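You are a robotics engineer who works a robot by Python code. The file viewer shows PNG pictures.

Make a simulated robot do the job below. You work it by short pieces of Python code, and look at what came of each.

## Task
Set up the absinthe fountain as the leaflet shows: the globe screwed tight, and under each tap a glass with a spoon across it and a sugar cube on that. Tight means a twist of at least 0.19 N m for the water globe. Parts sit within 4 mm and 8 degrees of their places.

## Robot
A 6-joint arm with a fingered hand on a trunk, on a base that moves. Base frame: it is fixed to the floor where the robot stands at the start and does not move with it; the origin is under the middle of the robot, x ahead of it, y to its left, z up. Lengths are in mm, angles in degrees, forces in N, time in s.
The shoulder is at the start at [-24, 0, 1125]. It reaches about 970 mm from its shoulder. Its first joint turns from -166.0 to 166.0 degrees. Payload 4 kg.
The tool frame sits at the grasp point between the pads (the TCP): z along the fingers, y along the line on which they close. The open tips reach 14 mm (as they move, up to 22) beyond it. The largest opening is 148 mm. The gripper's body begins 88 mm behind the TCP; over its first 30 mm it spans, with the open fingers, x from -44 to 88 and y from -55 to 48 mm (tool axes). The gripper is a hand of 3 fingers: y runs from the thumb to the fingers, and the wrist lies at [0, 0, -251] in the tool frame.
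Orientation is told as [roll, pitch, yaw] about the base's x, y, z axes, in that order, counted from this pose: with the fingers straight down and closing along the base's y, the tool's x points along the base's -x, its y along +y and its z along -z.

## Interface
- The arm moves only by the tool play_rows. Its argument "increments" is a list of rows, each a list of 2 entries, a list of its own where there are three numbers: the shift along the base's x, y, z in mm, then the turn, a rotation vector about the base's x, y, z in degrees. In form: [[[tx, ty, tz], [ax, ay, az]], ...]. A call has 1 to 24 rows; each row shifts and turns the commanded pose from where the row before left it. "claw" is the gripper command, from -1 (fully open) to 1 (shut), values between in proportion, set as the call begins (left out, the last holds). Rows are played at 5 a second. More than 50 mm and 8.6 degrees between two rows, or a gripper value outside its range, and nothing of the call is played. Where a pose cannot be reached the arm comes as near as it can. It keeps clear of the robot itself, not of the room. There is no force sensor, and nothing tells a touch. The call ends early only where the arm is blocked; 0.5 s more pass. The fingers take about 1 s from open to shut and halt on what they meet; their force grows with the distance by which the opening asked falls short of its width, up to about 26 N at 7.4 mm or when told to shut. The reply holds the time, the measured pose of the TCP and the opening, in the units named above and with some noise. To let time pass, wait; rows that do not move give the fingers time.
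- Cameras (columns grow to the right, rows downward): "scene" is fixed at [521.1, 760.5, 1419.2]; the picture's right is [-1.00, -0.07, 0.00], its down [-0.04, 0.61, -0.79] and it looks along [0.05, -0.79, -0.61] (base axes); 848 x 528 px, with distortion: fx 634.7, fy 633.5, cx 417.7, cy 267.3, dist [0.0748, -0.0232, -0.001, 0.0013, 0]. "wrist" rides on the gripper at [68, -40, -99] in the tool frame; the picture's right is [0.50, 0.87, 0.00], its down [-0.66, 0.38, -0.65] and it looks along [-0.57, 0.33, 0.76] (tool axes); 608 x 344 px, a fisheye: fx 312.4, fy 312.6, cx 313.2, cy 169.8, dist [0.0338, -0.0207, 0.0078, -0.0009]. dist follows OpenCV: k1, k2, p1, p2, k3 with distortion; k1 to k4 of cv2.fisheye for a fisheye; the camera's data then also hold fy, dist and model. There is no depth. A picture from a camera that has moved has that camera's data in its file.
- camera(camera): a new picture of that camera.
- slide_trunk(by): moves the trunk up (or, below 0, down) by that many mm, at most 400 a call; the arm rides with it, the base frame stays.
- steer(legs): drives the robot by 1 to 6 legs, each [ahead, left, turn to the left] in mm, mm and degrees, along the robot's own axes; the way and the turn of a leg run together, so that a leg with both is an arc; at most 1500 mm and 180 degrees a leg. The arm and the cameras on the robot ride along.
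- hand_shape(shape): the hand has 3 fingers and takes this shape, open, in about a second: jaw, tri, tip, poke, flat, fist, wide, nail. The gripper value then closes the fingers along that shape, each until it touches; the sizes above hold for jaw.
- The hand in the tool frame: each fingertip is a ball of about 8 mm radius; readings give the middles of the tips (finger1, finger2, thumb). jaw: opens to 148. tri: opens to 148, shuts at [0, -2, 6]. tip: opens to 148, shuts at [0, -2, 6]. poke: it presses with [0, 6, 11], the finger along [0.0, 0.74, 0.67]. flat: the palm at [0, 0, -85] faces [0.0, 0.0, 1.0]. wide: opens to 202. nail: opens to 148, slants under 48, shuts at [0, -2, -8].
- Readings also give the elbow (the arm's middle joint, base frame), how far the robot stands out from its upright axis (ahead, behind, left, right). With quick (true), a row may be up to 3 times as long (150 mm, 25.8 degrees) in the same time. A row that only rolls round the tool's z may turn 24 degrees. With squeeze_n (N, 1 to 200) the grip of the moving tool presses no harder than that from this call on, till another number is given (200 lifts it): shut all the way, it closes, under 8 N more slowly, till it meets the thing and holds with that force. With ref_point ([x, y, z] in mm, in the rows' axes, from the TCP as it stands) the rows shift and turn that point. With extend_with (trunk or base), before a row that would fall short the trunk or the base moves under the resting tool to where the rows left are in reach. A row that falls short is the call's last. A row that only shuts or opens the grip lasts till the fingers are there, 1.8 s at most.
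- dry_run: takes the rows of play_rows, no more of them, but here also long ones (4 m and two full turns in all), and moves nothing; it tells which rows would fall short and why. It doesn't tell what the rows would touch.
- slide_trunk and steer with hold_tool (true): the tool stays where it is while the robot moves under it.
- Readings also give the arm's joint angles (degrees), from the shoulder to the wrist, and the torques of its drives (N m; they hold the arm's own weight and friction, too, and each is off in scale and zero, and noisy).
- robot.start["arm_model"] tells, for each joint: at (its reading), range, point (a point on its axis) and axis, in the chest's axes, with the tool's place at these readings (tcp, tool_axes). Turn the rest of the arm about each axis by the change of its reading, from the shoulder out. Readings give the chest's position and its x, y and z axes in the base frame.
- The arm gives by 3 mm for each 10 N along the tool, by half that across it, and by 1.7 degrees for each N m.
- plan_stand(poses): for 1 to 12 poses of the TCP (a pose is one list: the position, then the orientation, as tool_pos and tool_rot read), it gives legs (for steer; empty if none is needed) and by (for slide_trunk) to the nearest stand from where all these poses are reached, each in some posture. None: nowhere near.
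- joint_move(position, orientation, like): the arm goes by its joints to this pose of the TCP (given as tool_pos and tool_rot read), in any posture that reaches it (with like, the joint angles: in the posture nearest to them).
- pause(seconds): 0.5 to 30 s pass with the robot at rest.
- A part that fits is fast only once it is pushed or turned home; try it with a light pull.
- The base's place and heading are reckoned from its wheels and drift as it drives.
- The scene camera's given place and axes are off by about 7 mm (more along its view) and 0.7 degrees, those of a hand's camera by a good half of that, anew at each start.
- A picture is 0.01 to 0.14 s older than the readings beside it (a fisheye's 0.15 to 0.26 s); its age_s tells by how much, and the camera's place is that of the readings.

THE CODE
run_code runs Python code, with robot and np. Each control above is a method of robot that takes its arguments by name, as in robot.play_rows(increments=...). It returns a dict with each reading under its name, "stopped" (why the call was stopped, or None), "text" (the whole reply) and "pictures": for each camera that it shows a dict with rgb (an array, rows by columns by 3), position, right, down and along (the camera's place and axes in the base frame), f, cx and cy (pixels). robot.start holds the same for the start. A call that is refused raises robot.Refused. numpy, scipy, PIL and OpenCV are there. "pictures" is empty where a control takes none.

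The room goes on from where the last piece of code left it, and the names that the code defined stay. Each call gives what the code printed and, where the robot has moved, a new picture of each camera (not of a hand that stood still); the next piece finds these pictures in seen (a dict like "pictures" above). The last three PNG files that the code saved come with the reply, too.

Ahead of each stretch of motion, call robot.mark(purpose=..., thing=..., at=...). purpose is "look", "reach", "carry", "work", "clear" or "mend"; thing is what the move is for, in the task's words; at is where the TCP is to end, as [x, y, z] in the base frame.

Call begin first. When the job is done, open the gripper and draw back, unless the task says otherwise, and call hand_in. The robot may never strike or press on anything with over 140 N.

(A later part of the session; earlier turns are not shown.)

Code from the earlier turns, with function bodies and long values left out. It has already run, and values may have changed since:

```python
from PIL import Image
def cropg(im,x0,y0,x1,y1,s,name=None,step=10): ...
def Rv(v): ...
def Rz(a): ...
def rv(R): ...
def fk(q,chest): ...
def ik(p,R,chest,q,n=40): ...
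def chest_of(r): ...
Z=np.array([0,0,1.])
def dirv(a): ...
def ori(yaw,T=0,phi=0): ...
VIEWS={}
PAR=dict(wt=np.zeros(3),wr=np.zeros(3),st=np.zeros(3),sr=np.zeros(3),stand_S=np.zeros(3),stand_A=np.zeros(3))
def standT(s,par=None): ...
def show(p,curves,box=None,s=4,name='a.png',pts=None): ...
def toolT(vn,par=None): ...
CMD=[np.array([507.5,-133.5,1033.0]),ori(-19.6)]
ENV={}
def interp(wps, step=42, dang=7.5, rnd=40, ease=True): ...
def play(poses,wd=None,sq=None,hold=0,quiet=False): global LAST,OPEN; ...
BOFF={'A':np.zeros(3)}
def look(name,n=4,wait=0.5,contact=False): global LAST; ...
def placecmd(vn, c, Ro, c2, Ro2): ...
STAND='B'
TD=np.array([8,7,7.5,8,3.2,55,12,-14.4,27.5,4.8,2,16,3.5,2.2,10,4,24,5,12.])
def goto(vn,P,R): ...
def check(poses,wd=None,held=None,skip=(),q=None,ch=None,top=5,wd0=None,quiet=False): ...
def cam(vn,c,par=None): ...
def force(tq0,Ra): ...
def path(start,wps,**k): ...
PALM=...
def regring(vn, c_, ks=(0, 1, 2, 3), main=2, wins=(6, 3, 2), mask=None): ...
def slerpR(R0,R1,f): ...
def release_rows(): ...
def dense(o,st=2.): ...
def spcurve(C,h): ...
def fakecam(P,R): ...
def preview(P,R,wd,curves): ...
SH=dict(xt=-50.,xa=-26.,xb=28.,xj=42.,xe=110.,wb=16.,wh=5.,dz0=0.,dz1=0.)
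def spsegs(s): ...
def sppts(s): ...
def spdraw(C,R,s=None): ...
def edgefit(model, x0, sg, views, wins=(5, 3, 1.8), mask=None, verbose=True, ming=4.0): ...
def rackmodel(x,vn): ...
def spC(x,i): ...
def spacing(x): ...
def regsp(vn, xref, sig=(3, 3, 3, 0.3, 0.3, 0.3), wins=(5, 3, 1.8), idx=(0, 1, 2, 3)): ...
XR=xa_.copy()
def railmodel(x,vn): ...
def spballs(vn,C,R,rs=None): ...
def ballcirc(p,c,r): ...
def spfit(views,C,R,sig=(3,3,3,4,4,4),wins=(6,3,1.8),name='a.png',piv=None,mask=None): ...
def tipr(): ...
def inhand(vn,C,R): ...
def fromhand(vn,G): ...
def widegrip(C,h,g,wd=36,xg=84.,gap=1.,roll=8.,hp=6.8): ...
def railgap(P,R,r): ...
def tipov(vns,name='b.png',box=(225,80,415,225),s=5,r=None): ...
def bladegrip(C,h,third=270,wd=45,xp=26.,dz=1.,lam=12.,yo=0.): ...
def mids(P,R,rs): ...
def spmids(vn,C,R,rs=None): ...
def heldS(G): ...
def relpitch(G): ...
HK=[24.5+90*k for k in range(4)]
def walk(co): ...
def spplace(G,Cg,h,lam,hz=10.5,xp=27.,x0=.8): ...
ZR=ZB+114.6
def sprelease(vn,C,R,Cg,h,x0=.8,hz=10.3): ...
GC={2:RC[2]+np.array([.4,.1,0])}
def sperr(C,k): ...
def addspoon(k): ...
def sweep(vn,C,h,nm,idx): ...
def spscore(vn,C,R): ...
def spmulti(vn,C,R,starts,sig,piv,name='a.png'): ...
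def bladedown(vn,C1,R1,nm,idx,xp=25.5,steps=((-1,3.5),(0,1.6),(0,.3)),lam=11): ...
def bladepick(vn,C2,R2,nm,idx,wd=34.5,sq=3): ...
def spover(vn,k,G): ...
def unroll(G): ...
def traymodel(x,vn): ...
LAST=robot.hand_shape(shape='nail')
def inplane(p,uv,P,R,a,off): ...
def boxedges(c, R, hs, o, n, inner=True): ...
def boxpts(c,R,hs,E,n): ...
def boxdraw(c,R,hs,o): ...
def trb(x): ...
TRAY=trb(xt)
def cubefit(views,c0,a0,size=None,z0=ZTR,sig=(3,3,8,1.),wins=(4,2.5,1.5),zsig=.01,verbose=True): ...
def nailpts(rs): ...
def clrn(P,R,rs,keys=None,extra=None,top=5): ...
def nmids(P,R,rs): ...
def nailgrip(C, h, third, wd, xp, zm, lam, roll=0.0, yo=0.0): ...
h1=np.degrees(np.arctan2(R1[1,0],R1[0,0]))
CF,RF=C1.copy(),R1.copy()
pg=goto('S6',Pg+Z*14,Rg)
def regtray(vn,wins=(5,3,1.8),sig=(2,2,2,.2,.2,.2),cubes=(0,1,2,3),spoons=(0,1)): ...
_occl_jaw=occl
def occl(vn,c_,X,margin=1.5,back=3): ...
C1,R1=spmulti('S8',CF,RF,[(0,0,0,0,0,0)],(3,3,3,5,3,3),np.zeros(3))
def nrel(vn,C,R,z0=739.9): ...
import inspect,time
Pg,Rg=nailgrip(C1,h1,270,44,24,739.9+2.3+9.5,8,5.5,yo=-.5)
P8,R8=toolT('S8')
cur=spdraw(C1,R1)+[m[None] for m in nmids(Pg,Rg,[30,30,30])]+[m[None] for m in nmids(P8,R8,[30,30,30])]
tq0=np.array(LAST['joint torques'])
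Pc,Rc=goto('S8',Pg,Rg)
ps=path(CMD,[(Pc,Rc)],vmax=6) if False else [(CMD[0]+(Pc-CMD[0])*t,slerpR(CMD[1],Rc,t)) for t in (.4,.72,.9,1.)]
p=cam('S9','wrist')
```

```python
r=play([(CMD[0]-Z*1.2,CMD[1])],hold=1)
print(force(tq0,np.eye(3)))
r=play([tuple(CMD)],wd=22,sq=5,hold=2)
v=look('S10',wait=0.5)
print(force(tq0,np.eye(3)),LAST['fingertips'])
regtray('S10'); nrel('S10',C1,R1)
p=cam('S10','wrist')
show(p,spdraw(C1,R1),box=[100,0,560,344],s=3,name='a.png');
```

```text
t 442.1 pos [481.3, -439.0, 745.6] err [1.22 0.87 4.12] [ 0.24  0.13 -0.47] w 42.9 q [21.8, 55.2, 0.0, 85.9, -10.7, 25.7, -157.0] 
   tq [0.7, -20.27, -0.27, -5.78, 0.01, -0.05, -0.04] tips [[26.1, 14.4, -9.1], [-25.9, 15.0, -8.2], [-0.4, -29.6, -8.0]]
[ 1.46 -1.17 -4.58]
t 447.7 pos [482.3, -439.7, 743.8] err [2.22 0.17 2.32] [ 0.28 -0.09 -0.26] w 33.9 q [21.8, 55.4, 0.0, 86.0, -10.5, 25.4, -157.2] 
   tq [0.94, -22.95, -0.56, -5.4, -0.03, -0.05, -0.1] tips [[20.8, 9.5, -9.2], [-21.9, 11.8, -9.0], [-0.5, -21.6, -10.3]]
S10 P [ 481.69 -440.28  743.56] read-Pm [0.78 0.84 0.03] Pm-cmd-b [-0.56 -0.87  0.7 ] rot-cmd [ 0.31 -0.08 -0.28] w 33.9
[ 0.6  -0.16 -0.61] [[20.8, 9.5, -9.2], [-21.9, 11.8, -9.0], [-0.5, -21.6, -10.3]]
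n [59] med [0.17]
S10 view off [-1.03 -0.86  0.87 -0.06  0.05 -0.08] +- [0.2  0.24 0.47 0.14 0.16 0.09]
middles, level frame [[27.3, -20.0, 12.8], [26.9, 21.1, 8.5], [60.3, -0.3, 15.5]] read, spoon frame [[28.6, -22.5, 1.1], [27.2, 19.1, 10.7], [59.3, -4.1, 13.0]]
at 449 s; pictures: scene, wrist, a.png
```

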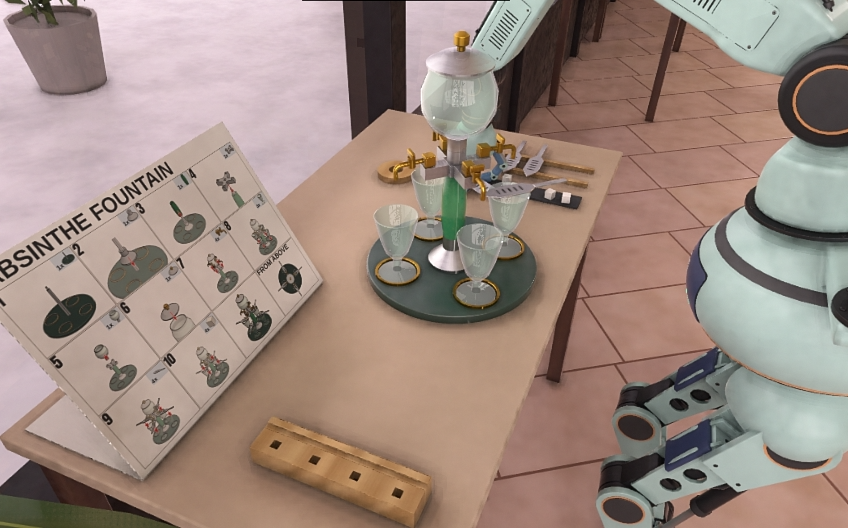

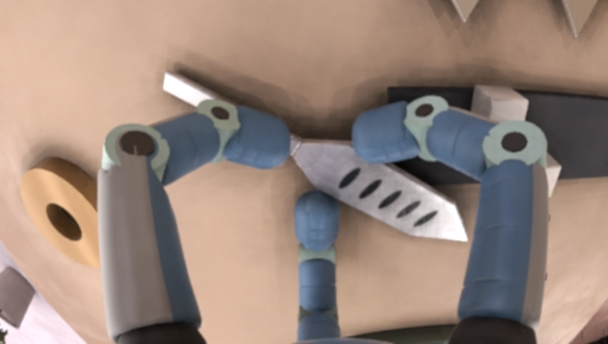

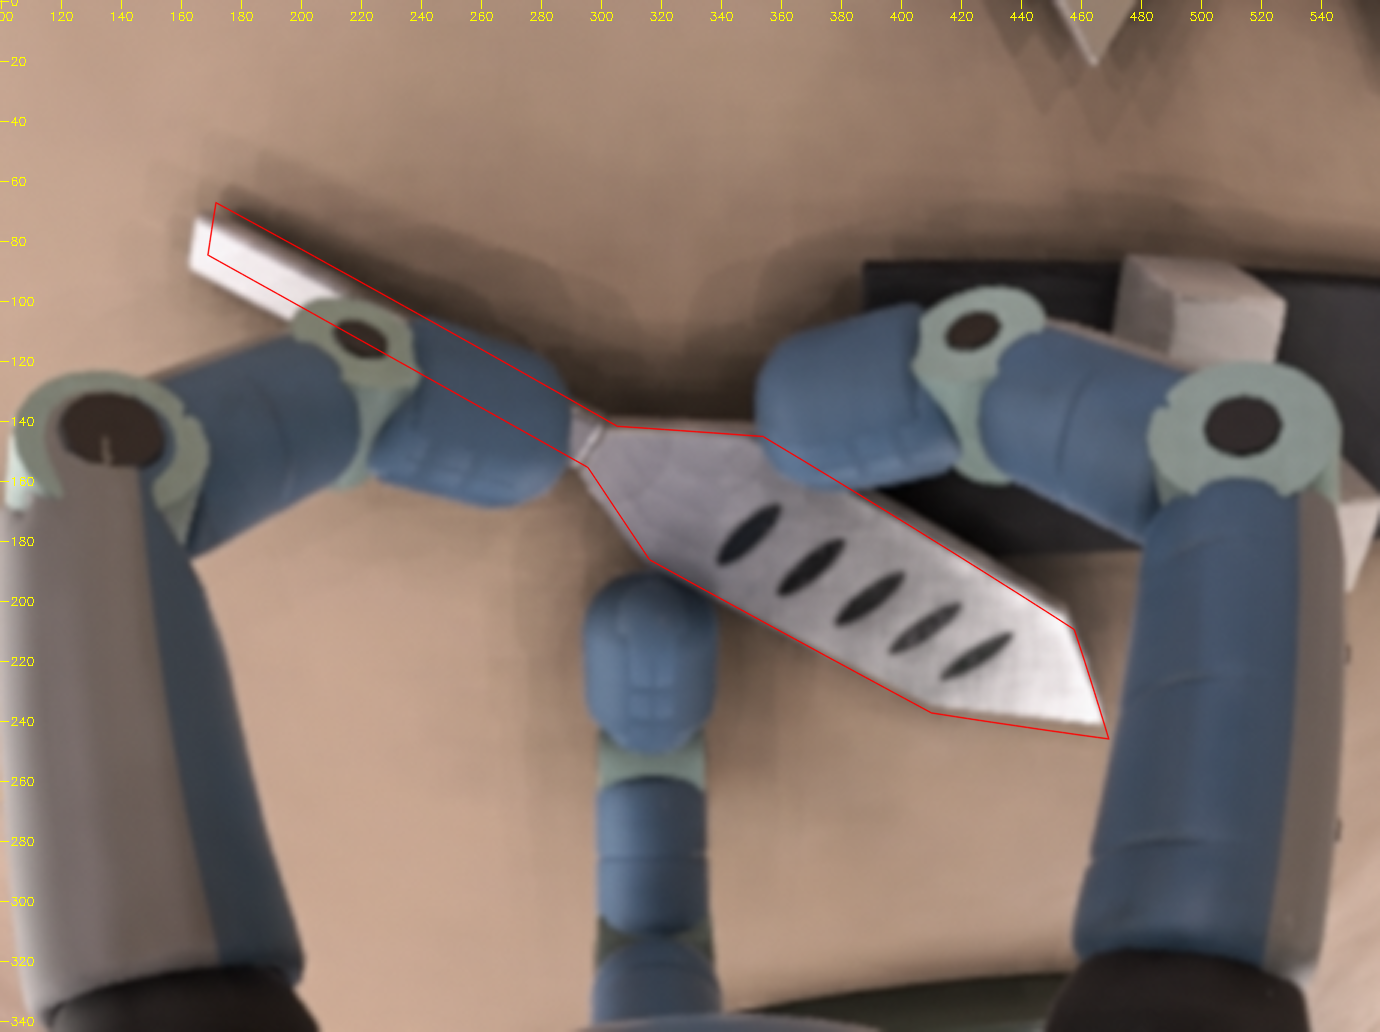

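```python
C2,R2=spmulti('S10',C1,R1,[[0,0,0,0,0,0],[1,0,1,0,-1,1],[1,-.5,2,5,-2,1],[1,0,1,-4,-1,1]],sig=(3,3,3,8,4,4),piv=np.array([27.,0,0]))
print(C2,rv(R2@Rz(np.degrees(np.arctan2(R2[1,0],R2[0,0]))).T)@Rz(h1)); nrel('S10',C2,R2)
```

```text
score (np.int64(56), np.int64(60))
n [58] med [0.17]
spoon [ 458.87 -408.09  746.73] head -52.78 handle up -2.32 roll -19.71 dx [-0.02  0.02 -0.01  0.06 -0.02 -0.02] +- [0.22 0.2  0.18 0.3  0.27 0.31]
[ 458.87 -408.09  746.73] [-19.8    1.57   0.4 ]
middles, level frame [[25.2, -20.7, 12.8], [25.8, 20.5, 8.5], [58.6, -1.8, 15.5]] read, spoon frame [[26.6, -23.2, 0.8], [26.2, 18.4, 10.6], [57.9, -5.5, 12.1]]
at 449 s; pictures: a.png
```

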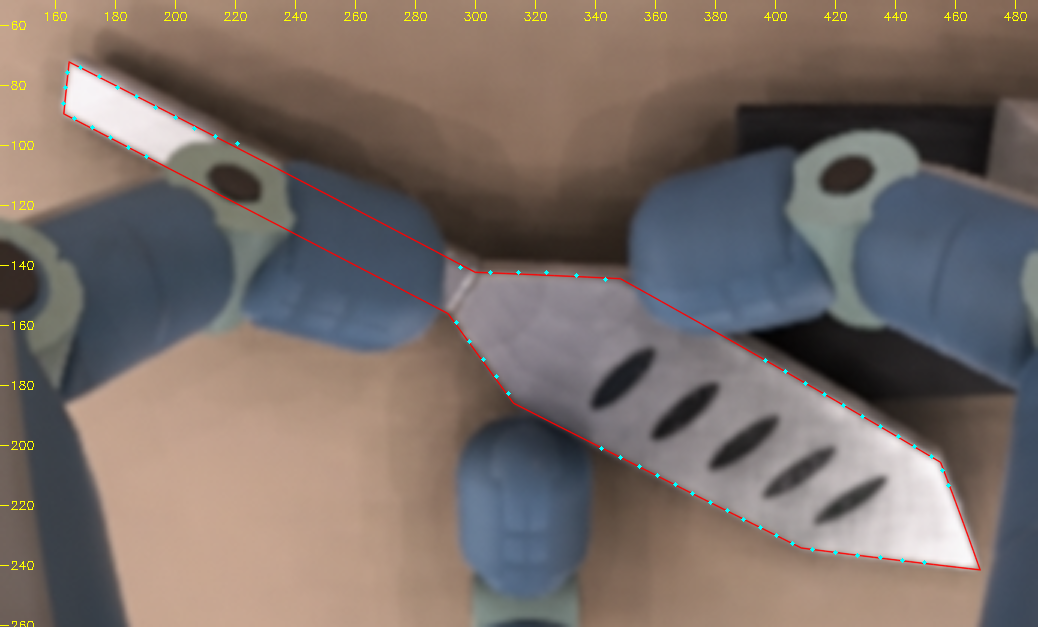

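```python
G10=inhand('S10',C2,R2)
r=play([(CMD[0]+Z*3,CMD[1]),(CMD[0]+Z*7,CMD[1])])
v=look('S11',wait=0.5)
print(LAST['fingertips'])
regtray('S11'); 
Ca,Ra_=fromhand('S11',G10)
C3,R3=spmulti('S11',(Ca+C2)/2,R2,[[0,0,0,0,0,0],[0,0,-3,0,0,0],[0,0,3,0,0,0],[0,0,0,8,0,0],[0,0,0,-8,0,0],[0,0,0,0,4,0]],sig=(3,3,4,10,5,4),piv=np.array([27.,0,0]))
nrel('S11',C3,R3)
```

```text
t 452.1 pos [481.4, -439.6, 750.9] err [1.32 0.27 2.42] [ 0.2  -0.15 -0.25] w 33.9 q [21.8, 54.6, 0.0, 86.3, -10.4, 25.8, -157.4] 
   tq [0.97, -22.03, -0.31, -6.2, 0.02, 0.03, -0.15] tips [[20.8, 9.5, -9.2], [-21.9, 11.8, -9.0], [-0.5, -21.6, -10.3]]
S11 P [ 481.61 -439.95  750.01] read-Pm [-0.    0.47  0.62] Pm-cmd-b [-0.68 -0.4  -0.1 ] rot-cmd [ 0.35 -0.08 -0.31] w 33.9
[[20.8, 9.5, -9.2], [-21.9, 11.8, -9.0], [-0.5, -21.6, -10.3]]
n [62] med [0.18]
S11 view off [-0.94 -1.22  0.48 -0.05  0.08 -0.05] +- [0.15 0.19 0.41 0.13 0.16 0.08]
score (np.int64(54), np.int64(60))
n [57] med [0.25]
spoon [ 458.57 -407.9   752.74] head -52.79 handle up -1.8 roll -19.72 dx [-0.01 -0.03  0.04 -0.03  0.01  0.02] +- [0.22 0.27 0.25 0.34 0.31 0.35]
middles, level frame [[25.5, -20.6, 18.8], [26.2, 20.6, 14.6], [59.0, -1.7, 21.5]] read, spoon frame [[27.0, -23.0, 0.6], [26.6, 18.6, 10.5], [58.3, -5.2, 11.7]]
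at 453 s; pictures: scene, wrist, a.png
```

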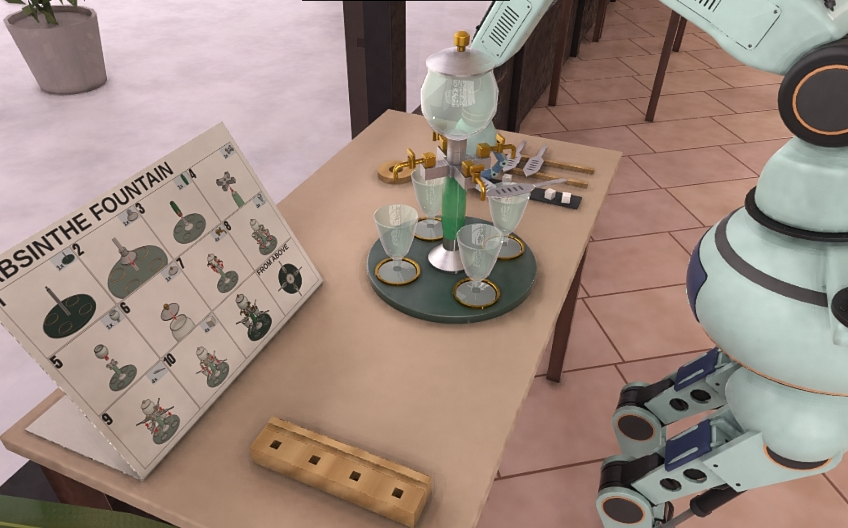

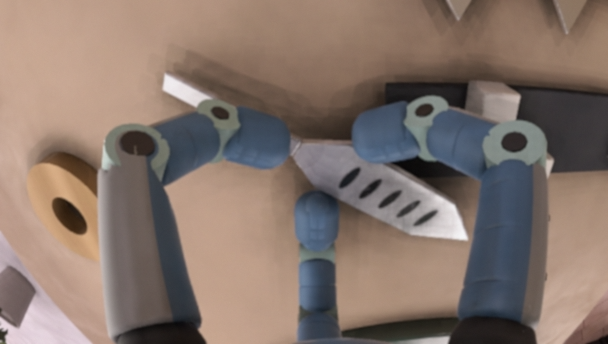

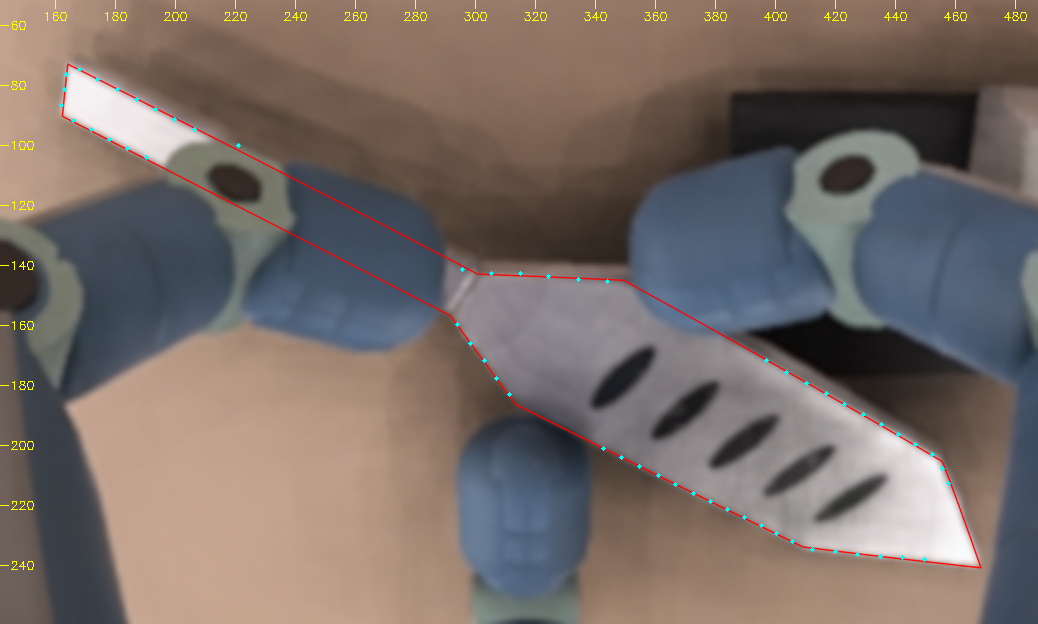

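```python
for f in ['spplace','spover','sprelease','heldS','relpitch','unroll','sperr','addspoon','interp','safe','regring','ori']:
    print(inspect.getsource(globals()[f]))
print(PALM.round(0).tolist())
print({k:(e[0].__name__,[np.round(x,1).tolist() if not callable(x) else x for x in e[1:]]) for k,e in ENV.items() if k in('t3','g3','cross','globe','t0','t1')})
G=inhand('S11',C3,R3); print(G)
```

```text
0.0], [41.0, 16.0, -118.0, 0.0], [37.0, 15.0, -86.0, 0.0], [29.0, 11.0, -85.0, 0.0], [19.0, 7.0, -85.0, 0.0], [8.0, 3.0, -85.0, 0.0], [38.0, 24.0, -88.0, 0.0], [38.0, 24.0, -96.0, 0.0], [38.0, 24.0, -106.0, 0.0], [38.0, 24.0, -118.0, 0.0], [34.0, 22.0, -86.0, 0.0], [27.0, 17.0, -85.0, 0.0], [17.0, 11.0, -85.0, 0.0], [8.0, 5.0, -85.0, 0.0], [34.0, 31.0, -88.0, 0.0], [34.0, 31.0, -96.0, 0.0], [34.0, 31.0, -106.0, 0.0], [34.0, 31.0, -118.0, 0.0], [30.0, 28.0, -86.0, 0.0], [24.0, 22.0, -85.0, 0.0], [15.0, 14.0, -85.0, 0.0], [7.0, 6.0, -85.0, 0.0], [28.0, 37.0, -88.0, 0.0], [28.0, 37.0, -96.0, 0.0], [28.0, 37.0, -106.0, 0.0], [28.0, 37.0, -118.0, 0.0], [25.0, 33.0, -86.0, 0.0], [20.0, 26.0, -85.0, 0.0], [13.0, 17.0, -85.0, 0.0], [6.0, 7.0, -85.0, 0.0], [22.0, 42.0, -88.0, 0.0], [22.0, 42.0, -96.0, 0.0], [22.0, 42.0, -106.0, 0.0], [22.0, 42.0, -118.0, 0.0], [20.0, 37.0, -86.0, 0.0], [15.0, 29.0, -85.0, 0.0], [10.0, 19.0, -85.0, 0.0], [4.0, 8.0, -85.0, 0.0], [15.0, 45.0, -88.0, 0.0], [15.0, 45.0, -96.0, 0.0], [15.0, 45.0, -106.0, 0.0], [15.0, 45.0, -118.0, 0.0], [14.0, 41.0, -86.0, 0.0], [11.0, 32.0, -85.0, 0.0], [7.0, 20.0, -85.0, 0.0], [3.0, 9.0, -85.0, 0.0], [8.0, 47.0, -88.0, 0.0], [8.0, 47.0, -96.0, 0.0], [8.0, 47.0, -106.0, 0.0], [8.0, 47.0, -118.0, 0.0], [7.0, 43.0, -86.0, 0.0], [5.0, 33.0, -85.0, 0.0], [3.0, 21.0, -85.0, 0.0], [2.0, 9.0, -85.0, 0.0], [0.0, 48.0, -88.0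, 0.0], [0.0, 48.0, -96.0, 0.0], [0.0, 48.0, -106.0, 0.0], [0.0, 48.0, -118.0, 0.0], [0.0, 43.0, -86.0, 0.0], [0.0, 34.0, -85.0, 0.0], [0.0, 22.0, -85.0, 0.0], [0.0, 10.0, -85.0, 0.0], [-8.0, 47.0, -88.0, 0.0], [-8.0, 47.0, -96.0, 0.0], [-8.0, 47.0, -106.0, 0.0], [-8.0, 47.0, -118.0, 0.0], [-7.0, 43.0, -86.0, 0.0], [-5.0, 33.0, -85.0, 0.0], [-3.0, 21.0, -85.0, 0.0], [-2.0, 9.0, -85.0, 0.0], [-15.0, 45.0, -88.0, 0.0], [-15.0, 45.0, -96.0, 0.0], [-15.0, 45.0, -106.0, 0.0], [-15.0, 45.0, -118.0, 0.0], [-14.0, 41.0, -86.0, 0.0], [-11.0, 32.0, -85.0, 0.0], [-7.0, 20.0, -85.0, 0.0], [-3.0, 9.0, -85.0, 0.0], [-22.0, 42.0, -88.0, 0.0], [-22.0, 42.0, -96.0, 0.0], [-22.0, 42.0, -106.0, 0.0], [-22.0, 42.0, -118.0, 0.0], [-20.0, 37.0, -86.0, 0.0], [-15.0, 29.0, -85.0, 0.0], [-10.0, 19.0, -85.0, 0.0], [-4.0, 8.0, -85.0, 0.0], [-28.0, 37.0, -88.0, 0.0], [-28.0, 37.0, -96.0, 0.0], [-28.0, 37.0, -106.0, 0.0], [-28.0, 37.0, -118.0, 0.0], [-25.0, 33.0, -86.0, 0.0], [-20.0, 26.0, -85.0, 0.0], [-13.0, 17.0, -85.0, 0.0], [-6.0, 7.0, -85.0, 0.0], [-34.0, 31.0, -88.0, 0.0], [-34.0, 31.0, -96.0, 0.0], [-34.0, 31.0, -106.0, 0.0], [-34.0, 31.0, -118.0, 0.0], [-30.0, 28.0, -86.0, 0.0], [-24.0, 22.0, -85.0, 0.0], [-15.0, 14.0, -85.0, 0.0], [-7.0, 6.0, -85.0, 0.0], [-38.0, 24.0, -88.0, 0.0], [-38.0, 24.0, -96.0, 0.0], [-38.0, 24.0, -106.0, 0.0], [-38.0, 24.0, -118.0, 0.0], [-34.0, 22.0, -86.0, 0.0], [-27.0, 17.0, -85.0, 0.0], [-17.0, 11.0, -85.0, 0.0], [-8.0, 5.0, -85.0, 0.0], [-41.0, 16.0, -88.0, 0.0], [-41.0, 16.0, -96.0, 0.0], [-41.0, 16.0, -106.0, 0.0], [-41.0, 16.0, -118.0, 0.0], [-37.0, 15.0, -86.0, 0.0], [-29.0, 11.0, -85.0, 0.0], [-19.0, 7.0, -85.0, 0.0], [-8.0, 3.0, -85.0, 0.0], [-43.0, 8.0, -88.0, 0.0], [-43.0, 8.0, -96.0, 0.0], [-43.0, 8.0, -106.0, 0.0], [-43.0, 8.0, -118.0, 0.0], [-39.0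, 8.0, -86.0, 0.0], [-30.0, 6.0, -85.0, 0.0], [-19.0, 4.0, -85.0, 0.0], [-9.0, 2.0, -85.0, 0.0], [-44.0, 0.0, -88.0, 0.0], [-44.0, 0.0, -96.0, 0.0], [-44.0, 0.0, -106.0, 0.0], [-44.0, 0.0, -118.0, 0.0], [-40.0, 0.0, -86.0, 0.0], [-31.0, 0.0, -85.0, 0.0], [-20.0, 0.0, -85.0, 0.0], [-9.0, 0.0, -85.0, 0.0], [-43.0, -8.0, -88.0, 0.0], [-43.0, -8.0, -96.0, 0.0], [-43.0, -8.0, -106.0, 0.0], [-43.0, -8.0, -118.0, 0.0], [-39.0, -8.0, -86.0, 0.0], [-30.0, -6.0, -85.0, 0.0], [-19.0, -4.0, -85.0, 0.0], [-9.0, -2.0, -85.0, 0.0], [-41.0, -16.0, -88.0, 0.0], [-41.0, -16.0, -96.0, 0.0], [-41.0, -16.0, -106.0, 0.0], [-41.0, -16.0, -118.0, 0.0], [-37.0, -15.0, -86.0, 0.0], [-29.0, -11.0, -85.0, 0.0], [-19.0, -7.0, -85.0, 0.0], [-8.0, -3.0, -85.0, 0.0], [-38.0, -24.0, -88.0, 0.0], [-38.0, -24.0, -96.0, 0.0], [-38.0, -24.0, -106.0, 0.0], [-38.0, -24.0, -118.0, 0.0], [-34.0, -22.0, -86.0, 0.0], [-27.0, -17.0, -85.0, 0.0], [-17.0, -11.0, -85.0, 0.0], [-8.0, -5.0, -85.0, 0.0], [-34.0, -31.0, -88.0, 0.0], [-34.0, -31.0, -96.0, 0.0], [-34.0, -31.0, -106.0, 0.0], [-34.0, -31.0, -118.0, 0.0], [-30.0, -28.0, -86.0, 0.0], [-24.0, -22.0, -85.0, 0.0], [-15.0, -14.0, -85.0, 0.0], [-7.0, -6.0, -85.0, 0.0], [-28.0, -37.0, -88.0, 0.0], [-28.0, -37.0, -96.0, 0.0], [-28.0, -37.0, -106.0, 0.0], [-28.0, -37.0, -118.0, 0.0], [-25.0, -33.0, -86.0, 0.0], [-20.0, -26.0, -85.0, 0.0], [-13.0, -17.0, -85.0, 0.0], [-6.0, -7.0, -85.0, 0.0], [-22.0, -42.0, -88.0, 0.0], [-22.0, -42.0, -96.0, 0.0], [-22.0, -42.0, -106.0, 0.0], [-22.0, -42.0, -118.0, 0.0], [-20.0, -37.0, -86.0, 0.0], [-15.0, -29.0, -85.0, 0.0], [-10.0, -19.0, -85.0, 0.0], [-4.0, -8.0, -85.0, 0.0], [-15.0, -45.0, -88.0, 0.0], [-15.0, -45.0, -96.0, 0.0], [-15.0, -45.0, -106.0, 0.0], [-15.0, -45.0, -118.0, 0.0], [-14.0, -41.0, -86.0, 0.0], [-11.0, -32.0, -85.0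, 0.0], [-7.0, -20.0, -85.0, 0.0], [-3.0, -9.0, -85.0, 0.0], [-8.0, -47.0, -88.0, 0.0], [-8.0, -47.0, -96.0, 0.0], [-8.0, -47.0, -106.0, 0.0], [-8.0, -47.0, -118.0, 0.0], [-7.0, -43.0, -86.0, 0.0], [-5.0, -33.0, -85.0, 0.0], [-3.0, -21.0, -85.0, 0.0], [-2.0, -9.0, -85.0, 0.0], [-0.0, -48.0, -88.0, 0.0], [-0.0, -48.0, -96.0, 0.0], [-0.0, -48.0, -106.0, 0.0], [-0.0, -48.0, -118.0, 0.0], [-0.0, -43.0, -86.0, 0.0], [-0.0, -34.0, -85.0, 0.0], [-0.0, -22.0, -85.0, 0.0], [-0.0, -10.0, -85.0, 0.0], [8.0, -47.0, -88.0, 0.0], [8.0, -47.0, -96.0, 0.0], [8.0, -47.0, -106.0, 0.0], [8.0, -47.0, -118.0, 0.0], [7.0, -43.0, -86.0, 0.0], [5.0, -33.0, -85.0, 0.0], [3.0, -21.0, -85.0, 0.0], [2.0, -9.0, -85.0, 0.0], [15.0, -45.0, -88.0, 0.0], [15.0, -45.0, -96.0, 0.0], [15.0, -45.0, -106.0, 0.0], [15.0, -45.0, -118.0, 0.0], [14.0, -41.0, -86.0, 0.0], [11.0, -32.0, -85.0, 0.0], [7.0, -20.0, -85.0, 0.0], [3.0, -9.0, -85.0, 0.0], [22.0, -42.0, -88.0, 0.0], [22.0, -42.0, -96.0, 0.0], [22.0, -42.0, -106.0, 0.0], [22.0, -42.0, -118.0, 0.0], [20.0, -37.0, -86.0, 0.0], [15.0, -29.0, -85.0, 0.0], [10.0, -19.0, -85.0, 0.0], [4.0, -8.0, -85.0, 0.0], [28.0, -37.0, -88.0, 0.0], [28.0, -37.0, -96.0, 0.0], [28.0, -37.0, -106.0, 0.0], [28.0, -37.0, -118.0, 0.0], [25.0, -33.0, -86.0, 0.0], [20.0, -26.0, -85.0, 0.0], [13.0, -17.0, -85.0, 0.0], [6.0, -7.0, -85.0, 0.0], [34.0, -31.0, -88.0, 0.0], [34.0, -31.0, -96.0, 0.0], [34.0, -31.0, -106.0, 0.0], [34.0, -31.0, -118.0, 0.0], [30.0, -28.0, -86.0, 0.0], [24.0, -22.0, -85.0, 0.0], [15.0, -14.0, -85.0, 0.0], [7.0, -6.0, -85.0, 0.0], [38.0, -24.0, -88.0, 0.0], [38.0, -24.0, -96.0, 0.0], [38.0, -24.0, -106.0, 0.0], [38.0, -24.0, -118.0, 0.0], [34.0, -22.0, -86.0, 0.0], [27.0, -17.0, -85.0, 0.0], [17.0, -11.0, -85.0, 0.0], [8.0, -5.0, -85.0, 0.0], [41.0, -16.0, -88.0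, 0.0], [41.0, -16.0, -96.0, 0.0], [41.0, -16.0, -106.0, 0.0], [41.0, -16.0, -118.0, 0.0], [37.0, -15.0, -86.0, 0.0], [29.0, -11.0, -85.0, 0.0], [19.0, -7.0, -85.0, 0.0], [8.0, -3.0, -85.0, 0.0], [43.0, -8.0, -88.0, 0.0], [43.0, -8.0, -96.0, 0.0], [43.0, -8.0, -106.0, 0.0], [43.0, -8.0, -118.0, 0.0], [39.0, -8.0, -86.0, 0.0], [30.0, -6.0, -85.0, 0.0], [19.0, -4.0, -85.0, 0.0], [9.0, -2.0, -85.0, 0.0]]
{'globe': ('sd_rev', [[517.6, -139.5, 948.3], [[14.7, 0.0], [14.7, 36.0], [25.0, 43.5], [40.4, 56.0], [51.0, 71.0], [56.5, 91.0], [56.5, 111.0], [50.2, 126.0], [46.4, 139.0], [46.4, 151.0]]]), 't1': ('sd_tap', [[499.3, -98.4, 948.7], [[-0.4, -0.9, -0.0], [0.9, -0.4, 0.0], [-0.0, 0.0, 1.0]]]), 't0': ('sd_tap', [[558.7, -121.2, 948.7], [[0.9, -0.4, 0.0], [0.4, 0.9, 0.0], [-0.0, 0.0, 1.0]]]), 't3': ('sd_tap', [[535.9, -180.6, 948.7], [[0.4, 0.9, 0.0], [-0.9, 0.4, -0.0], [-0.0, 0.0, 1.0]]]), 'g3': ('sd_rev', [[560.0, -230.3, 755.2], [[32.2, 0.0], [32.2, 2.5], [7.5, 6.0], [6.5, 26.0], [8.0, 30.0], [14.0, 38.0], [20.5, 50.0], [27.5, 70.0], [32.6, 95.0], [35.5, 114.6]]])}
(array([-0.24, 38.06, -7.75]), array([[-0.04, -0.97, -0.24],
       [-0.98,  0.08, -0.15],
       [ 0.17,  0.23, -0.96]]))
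at 453 s; pictures: none, as the robot has not moved
```

```python
def nplace(G,k,lam,roll,xp=27.,x0=.5,dz=0.,y0=0.,third=270):
    # hand leaning inward by lam and sideways by roll, spoon heading HK[k]; lowest tip middle 10.3+dz over the rim
    h=HK[k]; up=np.tan(np.radians(lam))*dirv(h+180)+np.tan(np.radians(roll))*dirv(h+90)
    R=ori(h+{270:90,30:-150}[third],np.degrees(np.arctan(np.linalg.norm(up))),np.degrees(np.arctan2(up[1],up[0])))
    Rs_=R@G[1]; R=Rz(h-np.degrees(np.arctan2(Rs_[1,0],Rs_[0,0])))@R; Rs_=R@G[1]
    pin=R@(G[0]+G[1]@[31.5,0,-2]); P=GC[k]*[1,1,0]+dirv(h)*(31.5-x0)+dirv(h+90)*y0-pin
    m=nmids(P,R,[24]*3); pr=[0,1] if third==270 else [1,2]
    P=P+Z*(ZR+10.3+dz-m[pr,2].min()); return P,R
print(GC)
for lam in (2,0,-2,-4,-6):
    for roll in (5,0,-5,-10):
        P_,R_=nplace(G,3,lam,roll); Rs_=R_@G[1]; C_=P_+R_@G[0]
        print(lam,roll,'pitch',np.degrees(np.arcsin(Rs_[2,0])).round(1),'roll',np.degrees(np.arcsin(Rs_[2,1])).round(1),'corner z',[(C_+Rs_@[31.5,y,-2]-Z*ZR)[2].round(1) for y in(-16,16)],clrn(P_,R_,[24]*3,('t3','globe','cross','g3'),top=3),clrn(P_+Z*6,R_,[30]*3,('t3',),top=1))
print(TD)
```

```text
{2: array([ 427.47, -181.48,  754.  ]), 3: array([ 559.7 , -230.07,  754.  ])}
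2 5 pitch -7.9 roll -18.7 corner z [np.float64(9.9), np.float64(-0.4)] [(-0.9, 't3', 104), (-0.8, 'g3', 23), (45.3, 'globe', 103)] [(4.5, 't3', 104)]
2 0 pitch -7.7 roll -13.7 corner z [np.float64(6.8), np.float64(-0.8)] [(-2.0, 't3', 112), (-0.7, 'g3', 11), (45.9, 'globe', 111)] [(2.4, 't3', 112)]
2 -5 pitch -7.5 roll -8.7 corner z [np.float64(7.4), np.float64(2.5)] [(-0.9, 't3', 120), (-0.8, 'g3', 11), (44.9, 'globe', 111)] [(4.5, 't3', 120)]
2 -10 pitch -7.2 roll -3.7 corner z [np.float64(7.9), np.float64(5.9)] [(-0.9, 'g3', 11), (1.6, 't3', 128), (44.4, 'globe', 119)] [(6.9, 't3', 120)]
0 5 pitch -9.9 roll -18.5 corner z [np.float64(9.7), np.float64(-0.5)] [(-0.8, 'g3', 23), (0.7, 't3', 104), (47.9, 'globe', 103)] [(6.1, 't3', 104)]
0 0 pitch -9.7 roll -13.5 corner z [np.float64(6.6), np.float64(-0.9)] [(-1.2, 't3', 112), (-0.7, 'g3', 11), (48.4, 'globe', 111)] [(3.9, 't3', 112)]
0 -5 pitch -9.4 roll -8.5 corner z [np.float64(7.1), np.float64(2.4)] [(-0.8, 'g3', 11), (0.6, 't3', 120), (47.4, 'globe', 111)] [(6.1, 't3', 120)]
0 -10 pitch -9.1 roll -3.6 corner z [np.float64(7.7), np.float64(5.7)] [(-0.9, 'g3', 11), (3.4, 't3', 120), (46.9, 'globe', 119)] [(8.3, 't3', 120)]
-2 5 pitch -11.9 roll -18.3 corner z [np.float64(9.5), np.float64(-0.6)] [(-0.8, 'g3', 23), (2.7, 't3', 104), (50.8, 'globe', 103)] [(8.0, 't3', 104)]
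-2 0 pitch -11.7 roll -13.4 corner z [np.float64(6.4), np.float64(-1.0)] [(-0.7, 'g3', 11), (0.7, 't3', 112), (51.1, 'globe', 111)] [(5.8, 't3', 112)]
-2 -5 pitch -11.4 roll -8.4 corner z [np.float64(6.9), np.float64(2.3)] [(-0.8, 'g3', 11), (2.6, 't3', 120), (50.2, 'globe', 111)] [(7.9, 't3', 120)]
-2 -10 pitch -11.1 roll -3.4 corner z [np.float64(7.5), np.float64(5.6)] [(-0.9, 'g3', 11), (5.1, 't3', 120), (49.8, 'globe', 119)] [(10.0, 't3', 120)]
-4 5 pitch -13.8 roll -18.1 corner z [np.float64(9.2), np.float64(-0.7)] [(-0.8, 'g3', 23), (4.9, 't3', 100), (53.9, 'globe', 103)] [(10.1, 't3', 104)]
-4 0 pitch -13.7 roll -13.2 corner z [np.float64(6.2), np.float64(-1.1)] [(-0.6, 'g3', 11), (2.8, 't3', 108), (54.2, 'globe', 111)] [(8.0, 't3', 112)]
-4 -5 pitch -13.4 roll -8.2 corner z [np.float64(6.7), np.float64(2.2)] [(-0.8, 'g3', 11), (5.0, 't3', 120), (53.2, 'globe', 111)] [(9.9, 't3', 112)]
-4 -10 pitch -13.0 roll -3.2 corner z [np.float64(7.3), np.float64(5.5)] [(-0.8, 'g3', 11), (7.0, 't3', 116), (52.9, 'globe', 119)] [(11.9, 't3', 120)]
-6 5 pitch -15.8 roll -17.9 corner z [np.float64(9.0), np.float64(-0.8)] [(-0.7, 'g3', 23), (7.0, 't3', 100), (57.3, 'globe', 103)] [(12.3, 't3', 104)]
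-6 0 pitch -15.7 roll -13.0 corner z [np.float64(6.0), np.float64(-1.2)] [(-0.6, 'g3', 11), (5.0, 't3', 108), (57.4, 'globe', 111)] [(10.3, 't3', 112)]
-6 -5 pitch -15.4 roll -8.0 corner z [np.float64(6.5), np.float64(2.1)] [(-0.7, 'g3', 11), (7.2, 't3', 108), (56.5, 'globe', 111)] [(12.1, 't3', 112)]
-6 -10 pitch -15.0 roll -3.1 corner z [np.float64(7.1), np.float64(5.4)] [(-0.8, 'g3', 11), (8.9, 't3', 116), (56.2, 'globe', 119)] [(14.0, 't3', 120)]
[  8.43   7.67   8.6    9.36   3.6   55.01   9.25 -13.11  28.09   5.87   2.48  19.22   3.72   2.65  10.82   4.76  24.56   4.96  14.76]
at 453 s; pictures: none, as the robot has not moved
```

```python
def spheld(G):
    X=np.vstack(spdraw(np.zeros(3),np.eye(3)))[::2]; X=X@G[1].T+G[0]; return np.c_[X,np.full(len(X),2.)]
def ncheck(ps,rs,G=None,skip=(),top=6):
    Rs,ts=standT(STAND); res={}; H=np.vstack([nailpts(rs),PALM]+([spheld(G)] if G is not None else []))
    ch=chest_of(LAST); q=np.array(LAST['joint angles'],float); qs=[q]; em=0
    for i,(P,R) in enumerate(ps):
        P=P+BOFF[STAND]; q,e=ik(P,R,ch,q); qs.append(q); em=max(em,e); pts=fk(q,ch)[2]
        Ar=np.array([pts[3]+(pts[5]-pts[3])*t for t in np.linspace(0,1,9)]+[pts[1]+(pts[3]-pts[1])*t for t in np.linspace(.2,1,6)]+[P+R@np.array(c_) for c_ in([68,-40,-108],)])
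        X=np.vstack([H[:,:3]@R.T+P,Ar])@Rs.T+ts; rad=np.r_[H[:,3],np.full(len(Ar)-1,55.),22.]
        for k,o in ENV.items():
            if k in skip: continue
            d=o[0](X,*o[1:])-rad; j=d.argmin()
            if k not in res or d[j]<res[k][0]: res[k]=(round(float(d[j]),1),i,int(j))
    qs=np.array(qs); print('n',len(ps),'ikerr',round(em,1),'qend',qs[-1].round(0),'maxdq',np.abs(np.diff(qs,axis=0)).max(0).round(0),'min|J6|',np.abs(qs[:,5]).min().round(0),'nH',len(H)); print('  clear',sorted(res.items(),key=lambda kv:kv[1][0])[:top]); return qs
print(list(ENV))
Pf,Rf=nplace(G,3,-3,-4); print(Pf)
Ph,Rh=goto('S11',Pf+Z*13+dirv(HK[3])*2,Rf)
P1=CMD[0]+Z*8; P2=CMD[0]+Z*20; P3=CMD[0]+Z*40+[3,0,0]
ps=[(P1,CMD[1]),(P2,CMD[1])]+path((P2,CMD[1]),[(P2+Z*40+[8,3,0],CMD[1]),(np.array([565,-352,893.]),slerpR(CMD[1],Rh,.8)),(Ph+dirv(HK[3])*25+Z*8,Rh),(Ph,Rh)],step=28,dang=5,rnd=35)
ncheck(ps,[24]*3,G); print(np.array([p_[0] for p_ in ps]).round(0))
```

```text
['table', 'base', 'rod', 'stand', 'leaflet', 'bell', 'col', 'crossA', 'crossB', 'globe', 'lid', 'rack', 'ridge', 't2', 't1', 't0', 't3', 'spoons', 'tray', 'ring0', 'ring1', 'ring2', 'ring3', 'g2', 'g3', 'g0', 'g1', 'sb2', 'sh2', 'cu0', 'cu1', 'cu2', 'cu3', 'rails']
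[ 574.26 -265.46  872.95]
n 13 ikerr 0.2 qend [   8.   39.    0.   89.    8.   44. -145.] maxdq [2. 3. 0. 3. 4. 4. 2.] min|J6| 26.0 nH 413
  clear [('table', (11.5, 0, 23)), ('tray', (11.5, 0, 11)), ('g3', (11.8, 12, 11)), ('t3', (14.0, 12, 112)), ('cu0', (14.8, 0, 7)), ('crossB', (18.9, 11, 351))]
[[ 480. -440.  756.]
 [ 480. -440.  768.]
 [ 483. -439.  783.]
 [ 490. -434.  808.]
 [ 504. -419.  826.]
 [ 519. -403.  842.]
 [ 534. -387.  858.]
 [ 548. -370.  875.]
 [ 562. -352.  887.]
 [ 572. -329.  892.]
 [ 581. -303.  892.]
 [ 580. -278.  888.]
 [ 575. -267.  884.]]
at 453 s; pictures: none, as the robot has not moved
```

```python
robot.mark(purpose='carry',thing='spoon',at=[float(x) for x in Ph])
r=play(ps)
v=look('S12',wait=0.5)
print(LAST['fingertips'])
regring('S12','wrist',main=3)
C4,R4=spmulti('S12',*fromhand('S12',G),[(0,0,0,r_,a,0) for a in (-3,0,3) for r_ in (-8,0,8)],(2,2,3,6,6,3),np.array([27.,0,0])); nrel('S12',C4,R4,ZR); print(sperr(C4,3))
```

```text
t 455.8 pos [577.2, -266.9, 885.2] err [2.2  0.44 1.26] [ 0.52 -0.23 -0.42] w 33.9 q [8.3, 39.2, 0.0, 88.7, 9.2, 44.5, -145.5] 
   tq [0.48, -20.8, -0.39, -6.98, 0.15, 0.19, -0.14] tips [[20.8, 9.5, -9.2], [-21.9, 11.8, -9.0], [-0.5, -21.6, -10.3]]
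S12 P [ 577.17 -266.85  885.86] read-Pm [-0.15 -0.37 -0.9 ] Pm-cmd-b [0.25 0.41 0.45] rot-cmd [ 0.65 -0.11 -0.37] w 33.9
[[20.8, 9.5, -9.2], [-21.9, 11.8, -9.0], [-0.5, -21.6, -10.3]]
S12 wrist ring off [-0.58 -1.61 -0.93] +- [0.16 0.23 0.59] 41 83 0.2
score (np.int64(54), np.int64(60))
n [58] med [0.16]
spoon [ 561.62 -232.51  895.1 ] head -65.24 handle up -12.51 roll -8.89 dx [ 0.01 -0.05  0.06  0.    0.03  0.09] +- [0.18 0.19 0.17 0.32 0.25 0.27]
middles, level frame [[25.2, -21.0, 22.3], [26.9, 20.2, 25.4], [59.4, -3.2, 21.9]] read, spoon frame [[27.0, -22.5, 0.4], [26.7, 19.1, 10.2], [58.4, -4.8, 11.2]]
[3.  0.7]
at 456 s; pictures: scene, wrist, a.png
```

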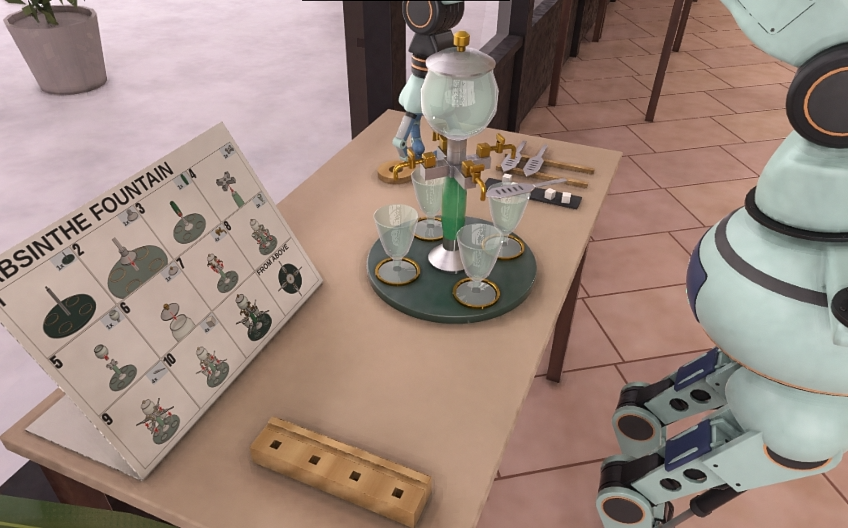

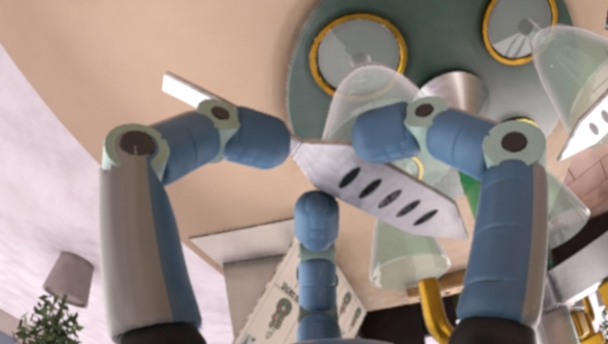

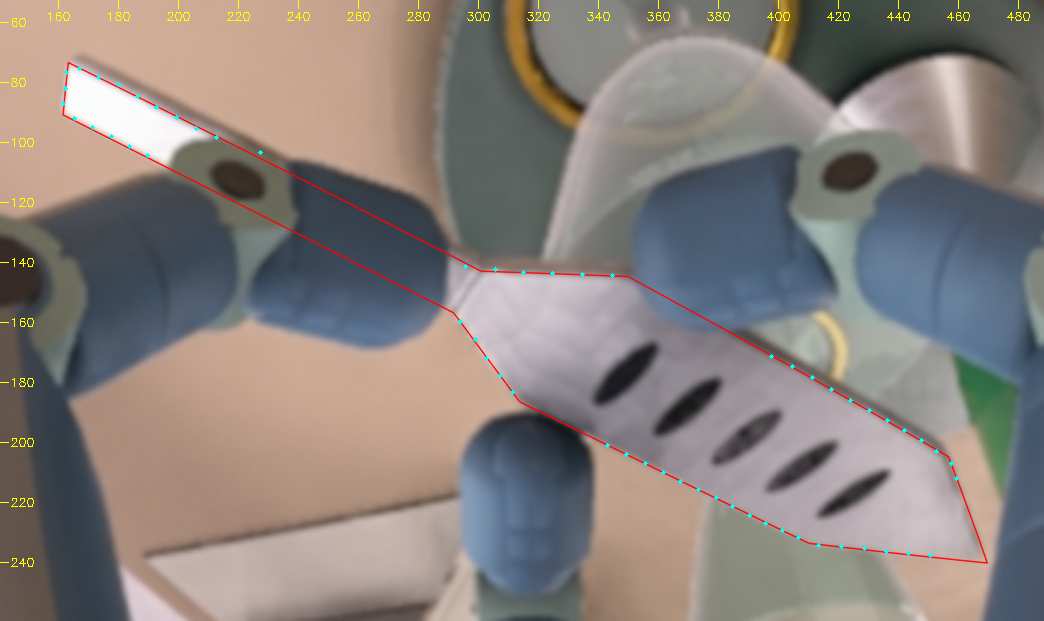

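```python
def nrelease(vn,C,R,k,x0=-1.,y0=-.5,hz=11.5,pr=(0,1)):
    P,Rt=toolT(vn); pin=C+R@[31.5,0,-2]; hd=np.degrees(np.arctan2(R[1,0],R[0,0])); h=HK[k]; dh=(h-hd+180)%360-180
    nom=nmids(P,Rt,[27]*3)[list(pr),2].min()
    tg=GC[k]*[1,1,0]+dirv(h)*(31.5-x0)+dirv(h+90)*y0+Z*(pin[2]+ZR+hz-nom); print('shift',tg-pin,'turn',dh)
    return placecmd(vn,pin,np.eye(3),tg,Rz(dh))
Pr,Rr=nrelease('S12',C4,R4,3)
robot.mark(purpose='carry',thing='spoon',at=[float(x) for x in Pr])
P0_,R0_=CMD
r=play([(P0_+(Pr-P0_)*np.array([a,a,b]),slerpR(R0_,Rr,a)) for a,b in((.7,.45),(1,.8),(1,1))])
v=look('S13',wait=0.5)
regring('S13','wrist',main=3)
C5,R5=spmulti('S13',*fromhand('S13',inhand('S12',C4,R4)),[(0,0,0,0,0,0)],(2,2,3,6,6,3),np.array([27.,0,0])); nrel('S13',C5,R5,ZR); print(sperr(C5,3),sperr(C5+R5@[31.5,0,-2],3))
```

```text
shift [ -1.32   0.32 -10.64] turn -0.26290253661579754
t 457.3 pos [575.4, -266.7, 873.5] err [1.75 0.33 0.19] [ 0.58 -0.1  -0.15] w 33.9 q [8.4, 40.1, 0.0, 89.1, 9.4, 43.2, -146.0] 
   tq [0.09, -21.06, -0.43, -7.12, 0.08, -0.01, -0.08] tips [[20.8, 9.5, -9.2], [-21.9, 11.8, -9.0], [-0.5, -21.6, -10.3]]
S13 P [ 575.16 -267.1   873.83] read-Pm [0.56 0.52 0.13] Pm-cmd-b [-0.71 -0.39 -1.54] rot-cmd [ 0.62 -0.17 -0.15] w 33.9
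S13 wrist ring off [-0.46 -1.32 -0.48] +- [0.15 0.22 0.58] 40 81 0.17
score (np.int64(53), np.int64(60))
n [57] med [0.25]
spoon [ 559.97 -232.19  883.12] head -65.48 handle up -12.21 roll -8.67 dx [-0.01 -0.03  0.04 -0.02  0.03  0.08] +- [0.18 0.26 0.23 0.36 0.27 0.3 ]
middles, level frame [[25.5, -21.2, 10.7], [26.9, 20.0, 13.8], [59.6, -3.3, 10.3]] read, spoon frame [[27.1, -22.8, 0.7], [26.7, 18.9, 10.3], [58.5, -4.8, 11.3]]
[ 2.  -0.6] [32.4 -0.9]
at 458 s; pictures: scene, wrist, a.png
```

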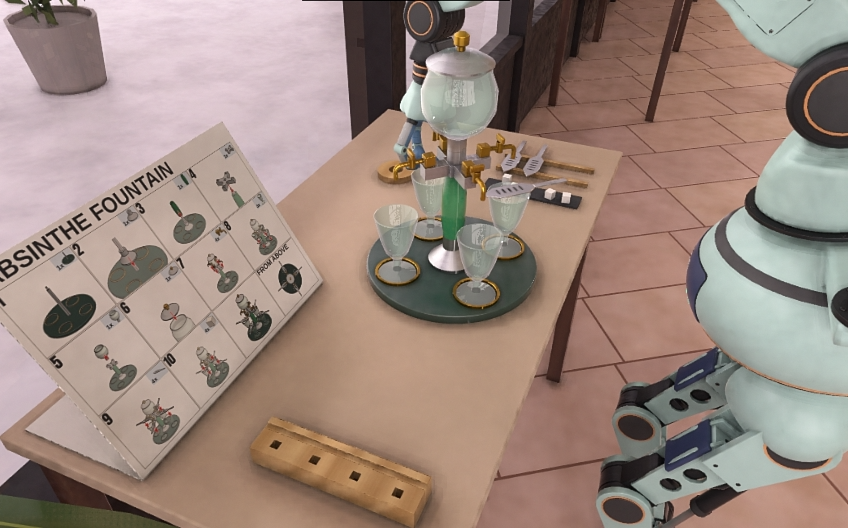

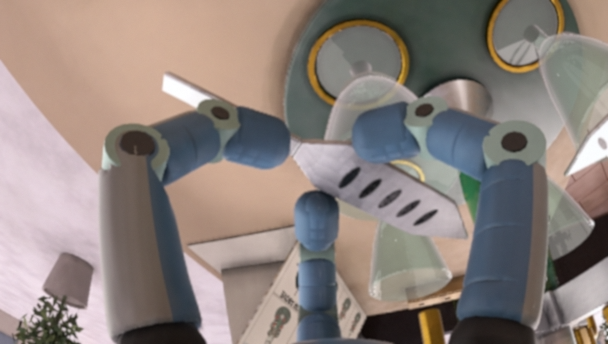

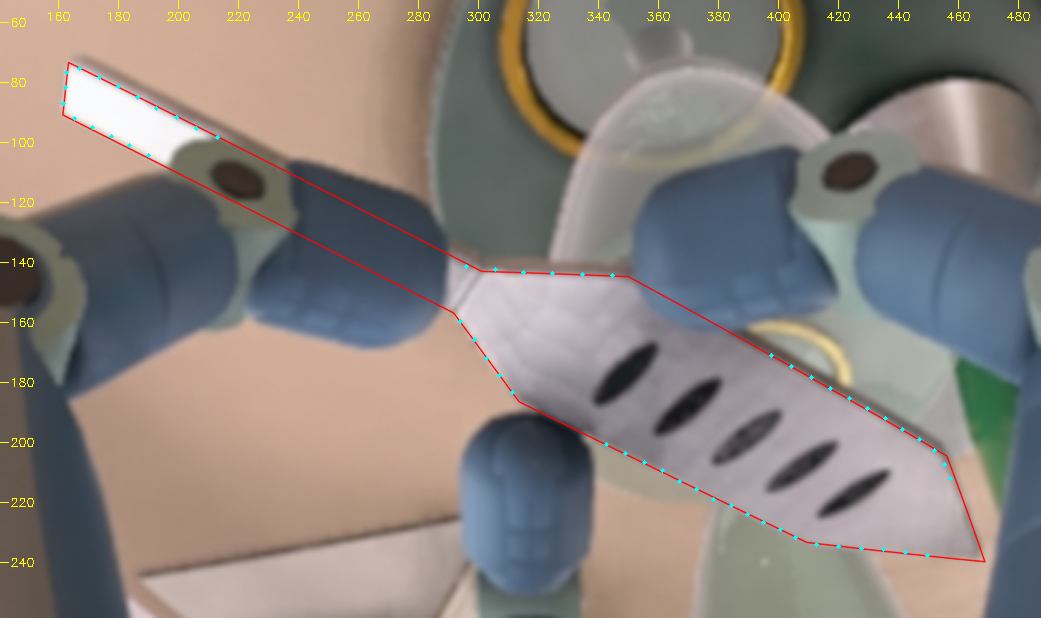

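```python
P0_,R0_=CMD
robot.mark(purpose='clear',thing='spoon',at=[float(x) for x in P0_+Z*22])
r=play([(P0_+Z*z_,R0_) for z_ in (.8,1.2,1.5,4,9,15,22)],wd=45)
v=look('S14',wait=0.5)
regring('S14','wrist',main=3)
C6,R6=spmulti('S14',GC[3]*[1,1,0]+Z*(ZR+2.1),Rz(HK[3]),[(a,b,0,0,0,c) for a in (-4,0,4) for b in (-3,0,3) for c in (-3,3)],(4,4,1,2,2,5),np.array([27.,0,0])); print(sperr(C6,3),C6[2]-ZR)
```

```text
t 460.0 pos [576.1, -267.3, 896.1] err [ 2.45 -0.27  0.79] [ 0.58 -0.1  -0.15] w 47.6 q [8.5, 38.1, 0.0, 88.7, 9.0, 45.6, -145.5] 
   tq [0.25, -20.85, -0.55, -6.54, 0.08, 0.15, -0.12] tips [[27.2, 15.7, -8.2], [-26.1, 14.9, -7.6], [-0.3, -30.8, -8.6]]
S14 P [ 576.07 -267.64  896.2 ] read-Pm [-0.05  0.69  0.1 ] Pm-cmd-b [ 0.6  -1.16 -1.  ] rot-cmd [ 0.61 -0.16 -0.16] w 47.6
S14 wrist ring off [-0.59 -1.49 -0.53] +- [0.16 0.24 0.64] 40 85 0.18
score (np.int64(70), np.int64(79))
n [78] med [0.18]
spoon [ 560.33 -229.37  872.02] head -67.34 handle up 0.55 roll -3.86 dx [-0.   -0.05  0.08 -0.18 -0.03 -0.02] +- [0.14 0.21 0.26 0.38 0.28 0.21]
[-0.4  0.9] 2.2183293854398016
at 460 s; pictures: scene, wrist, a.png
```

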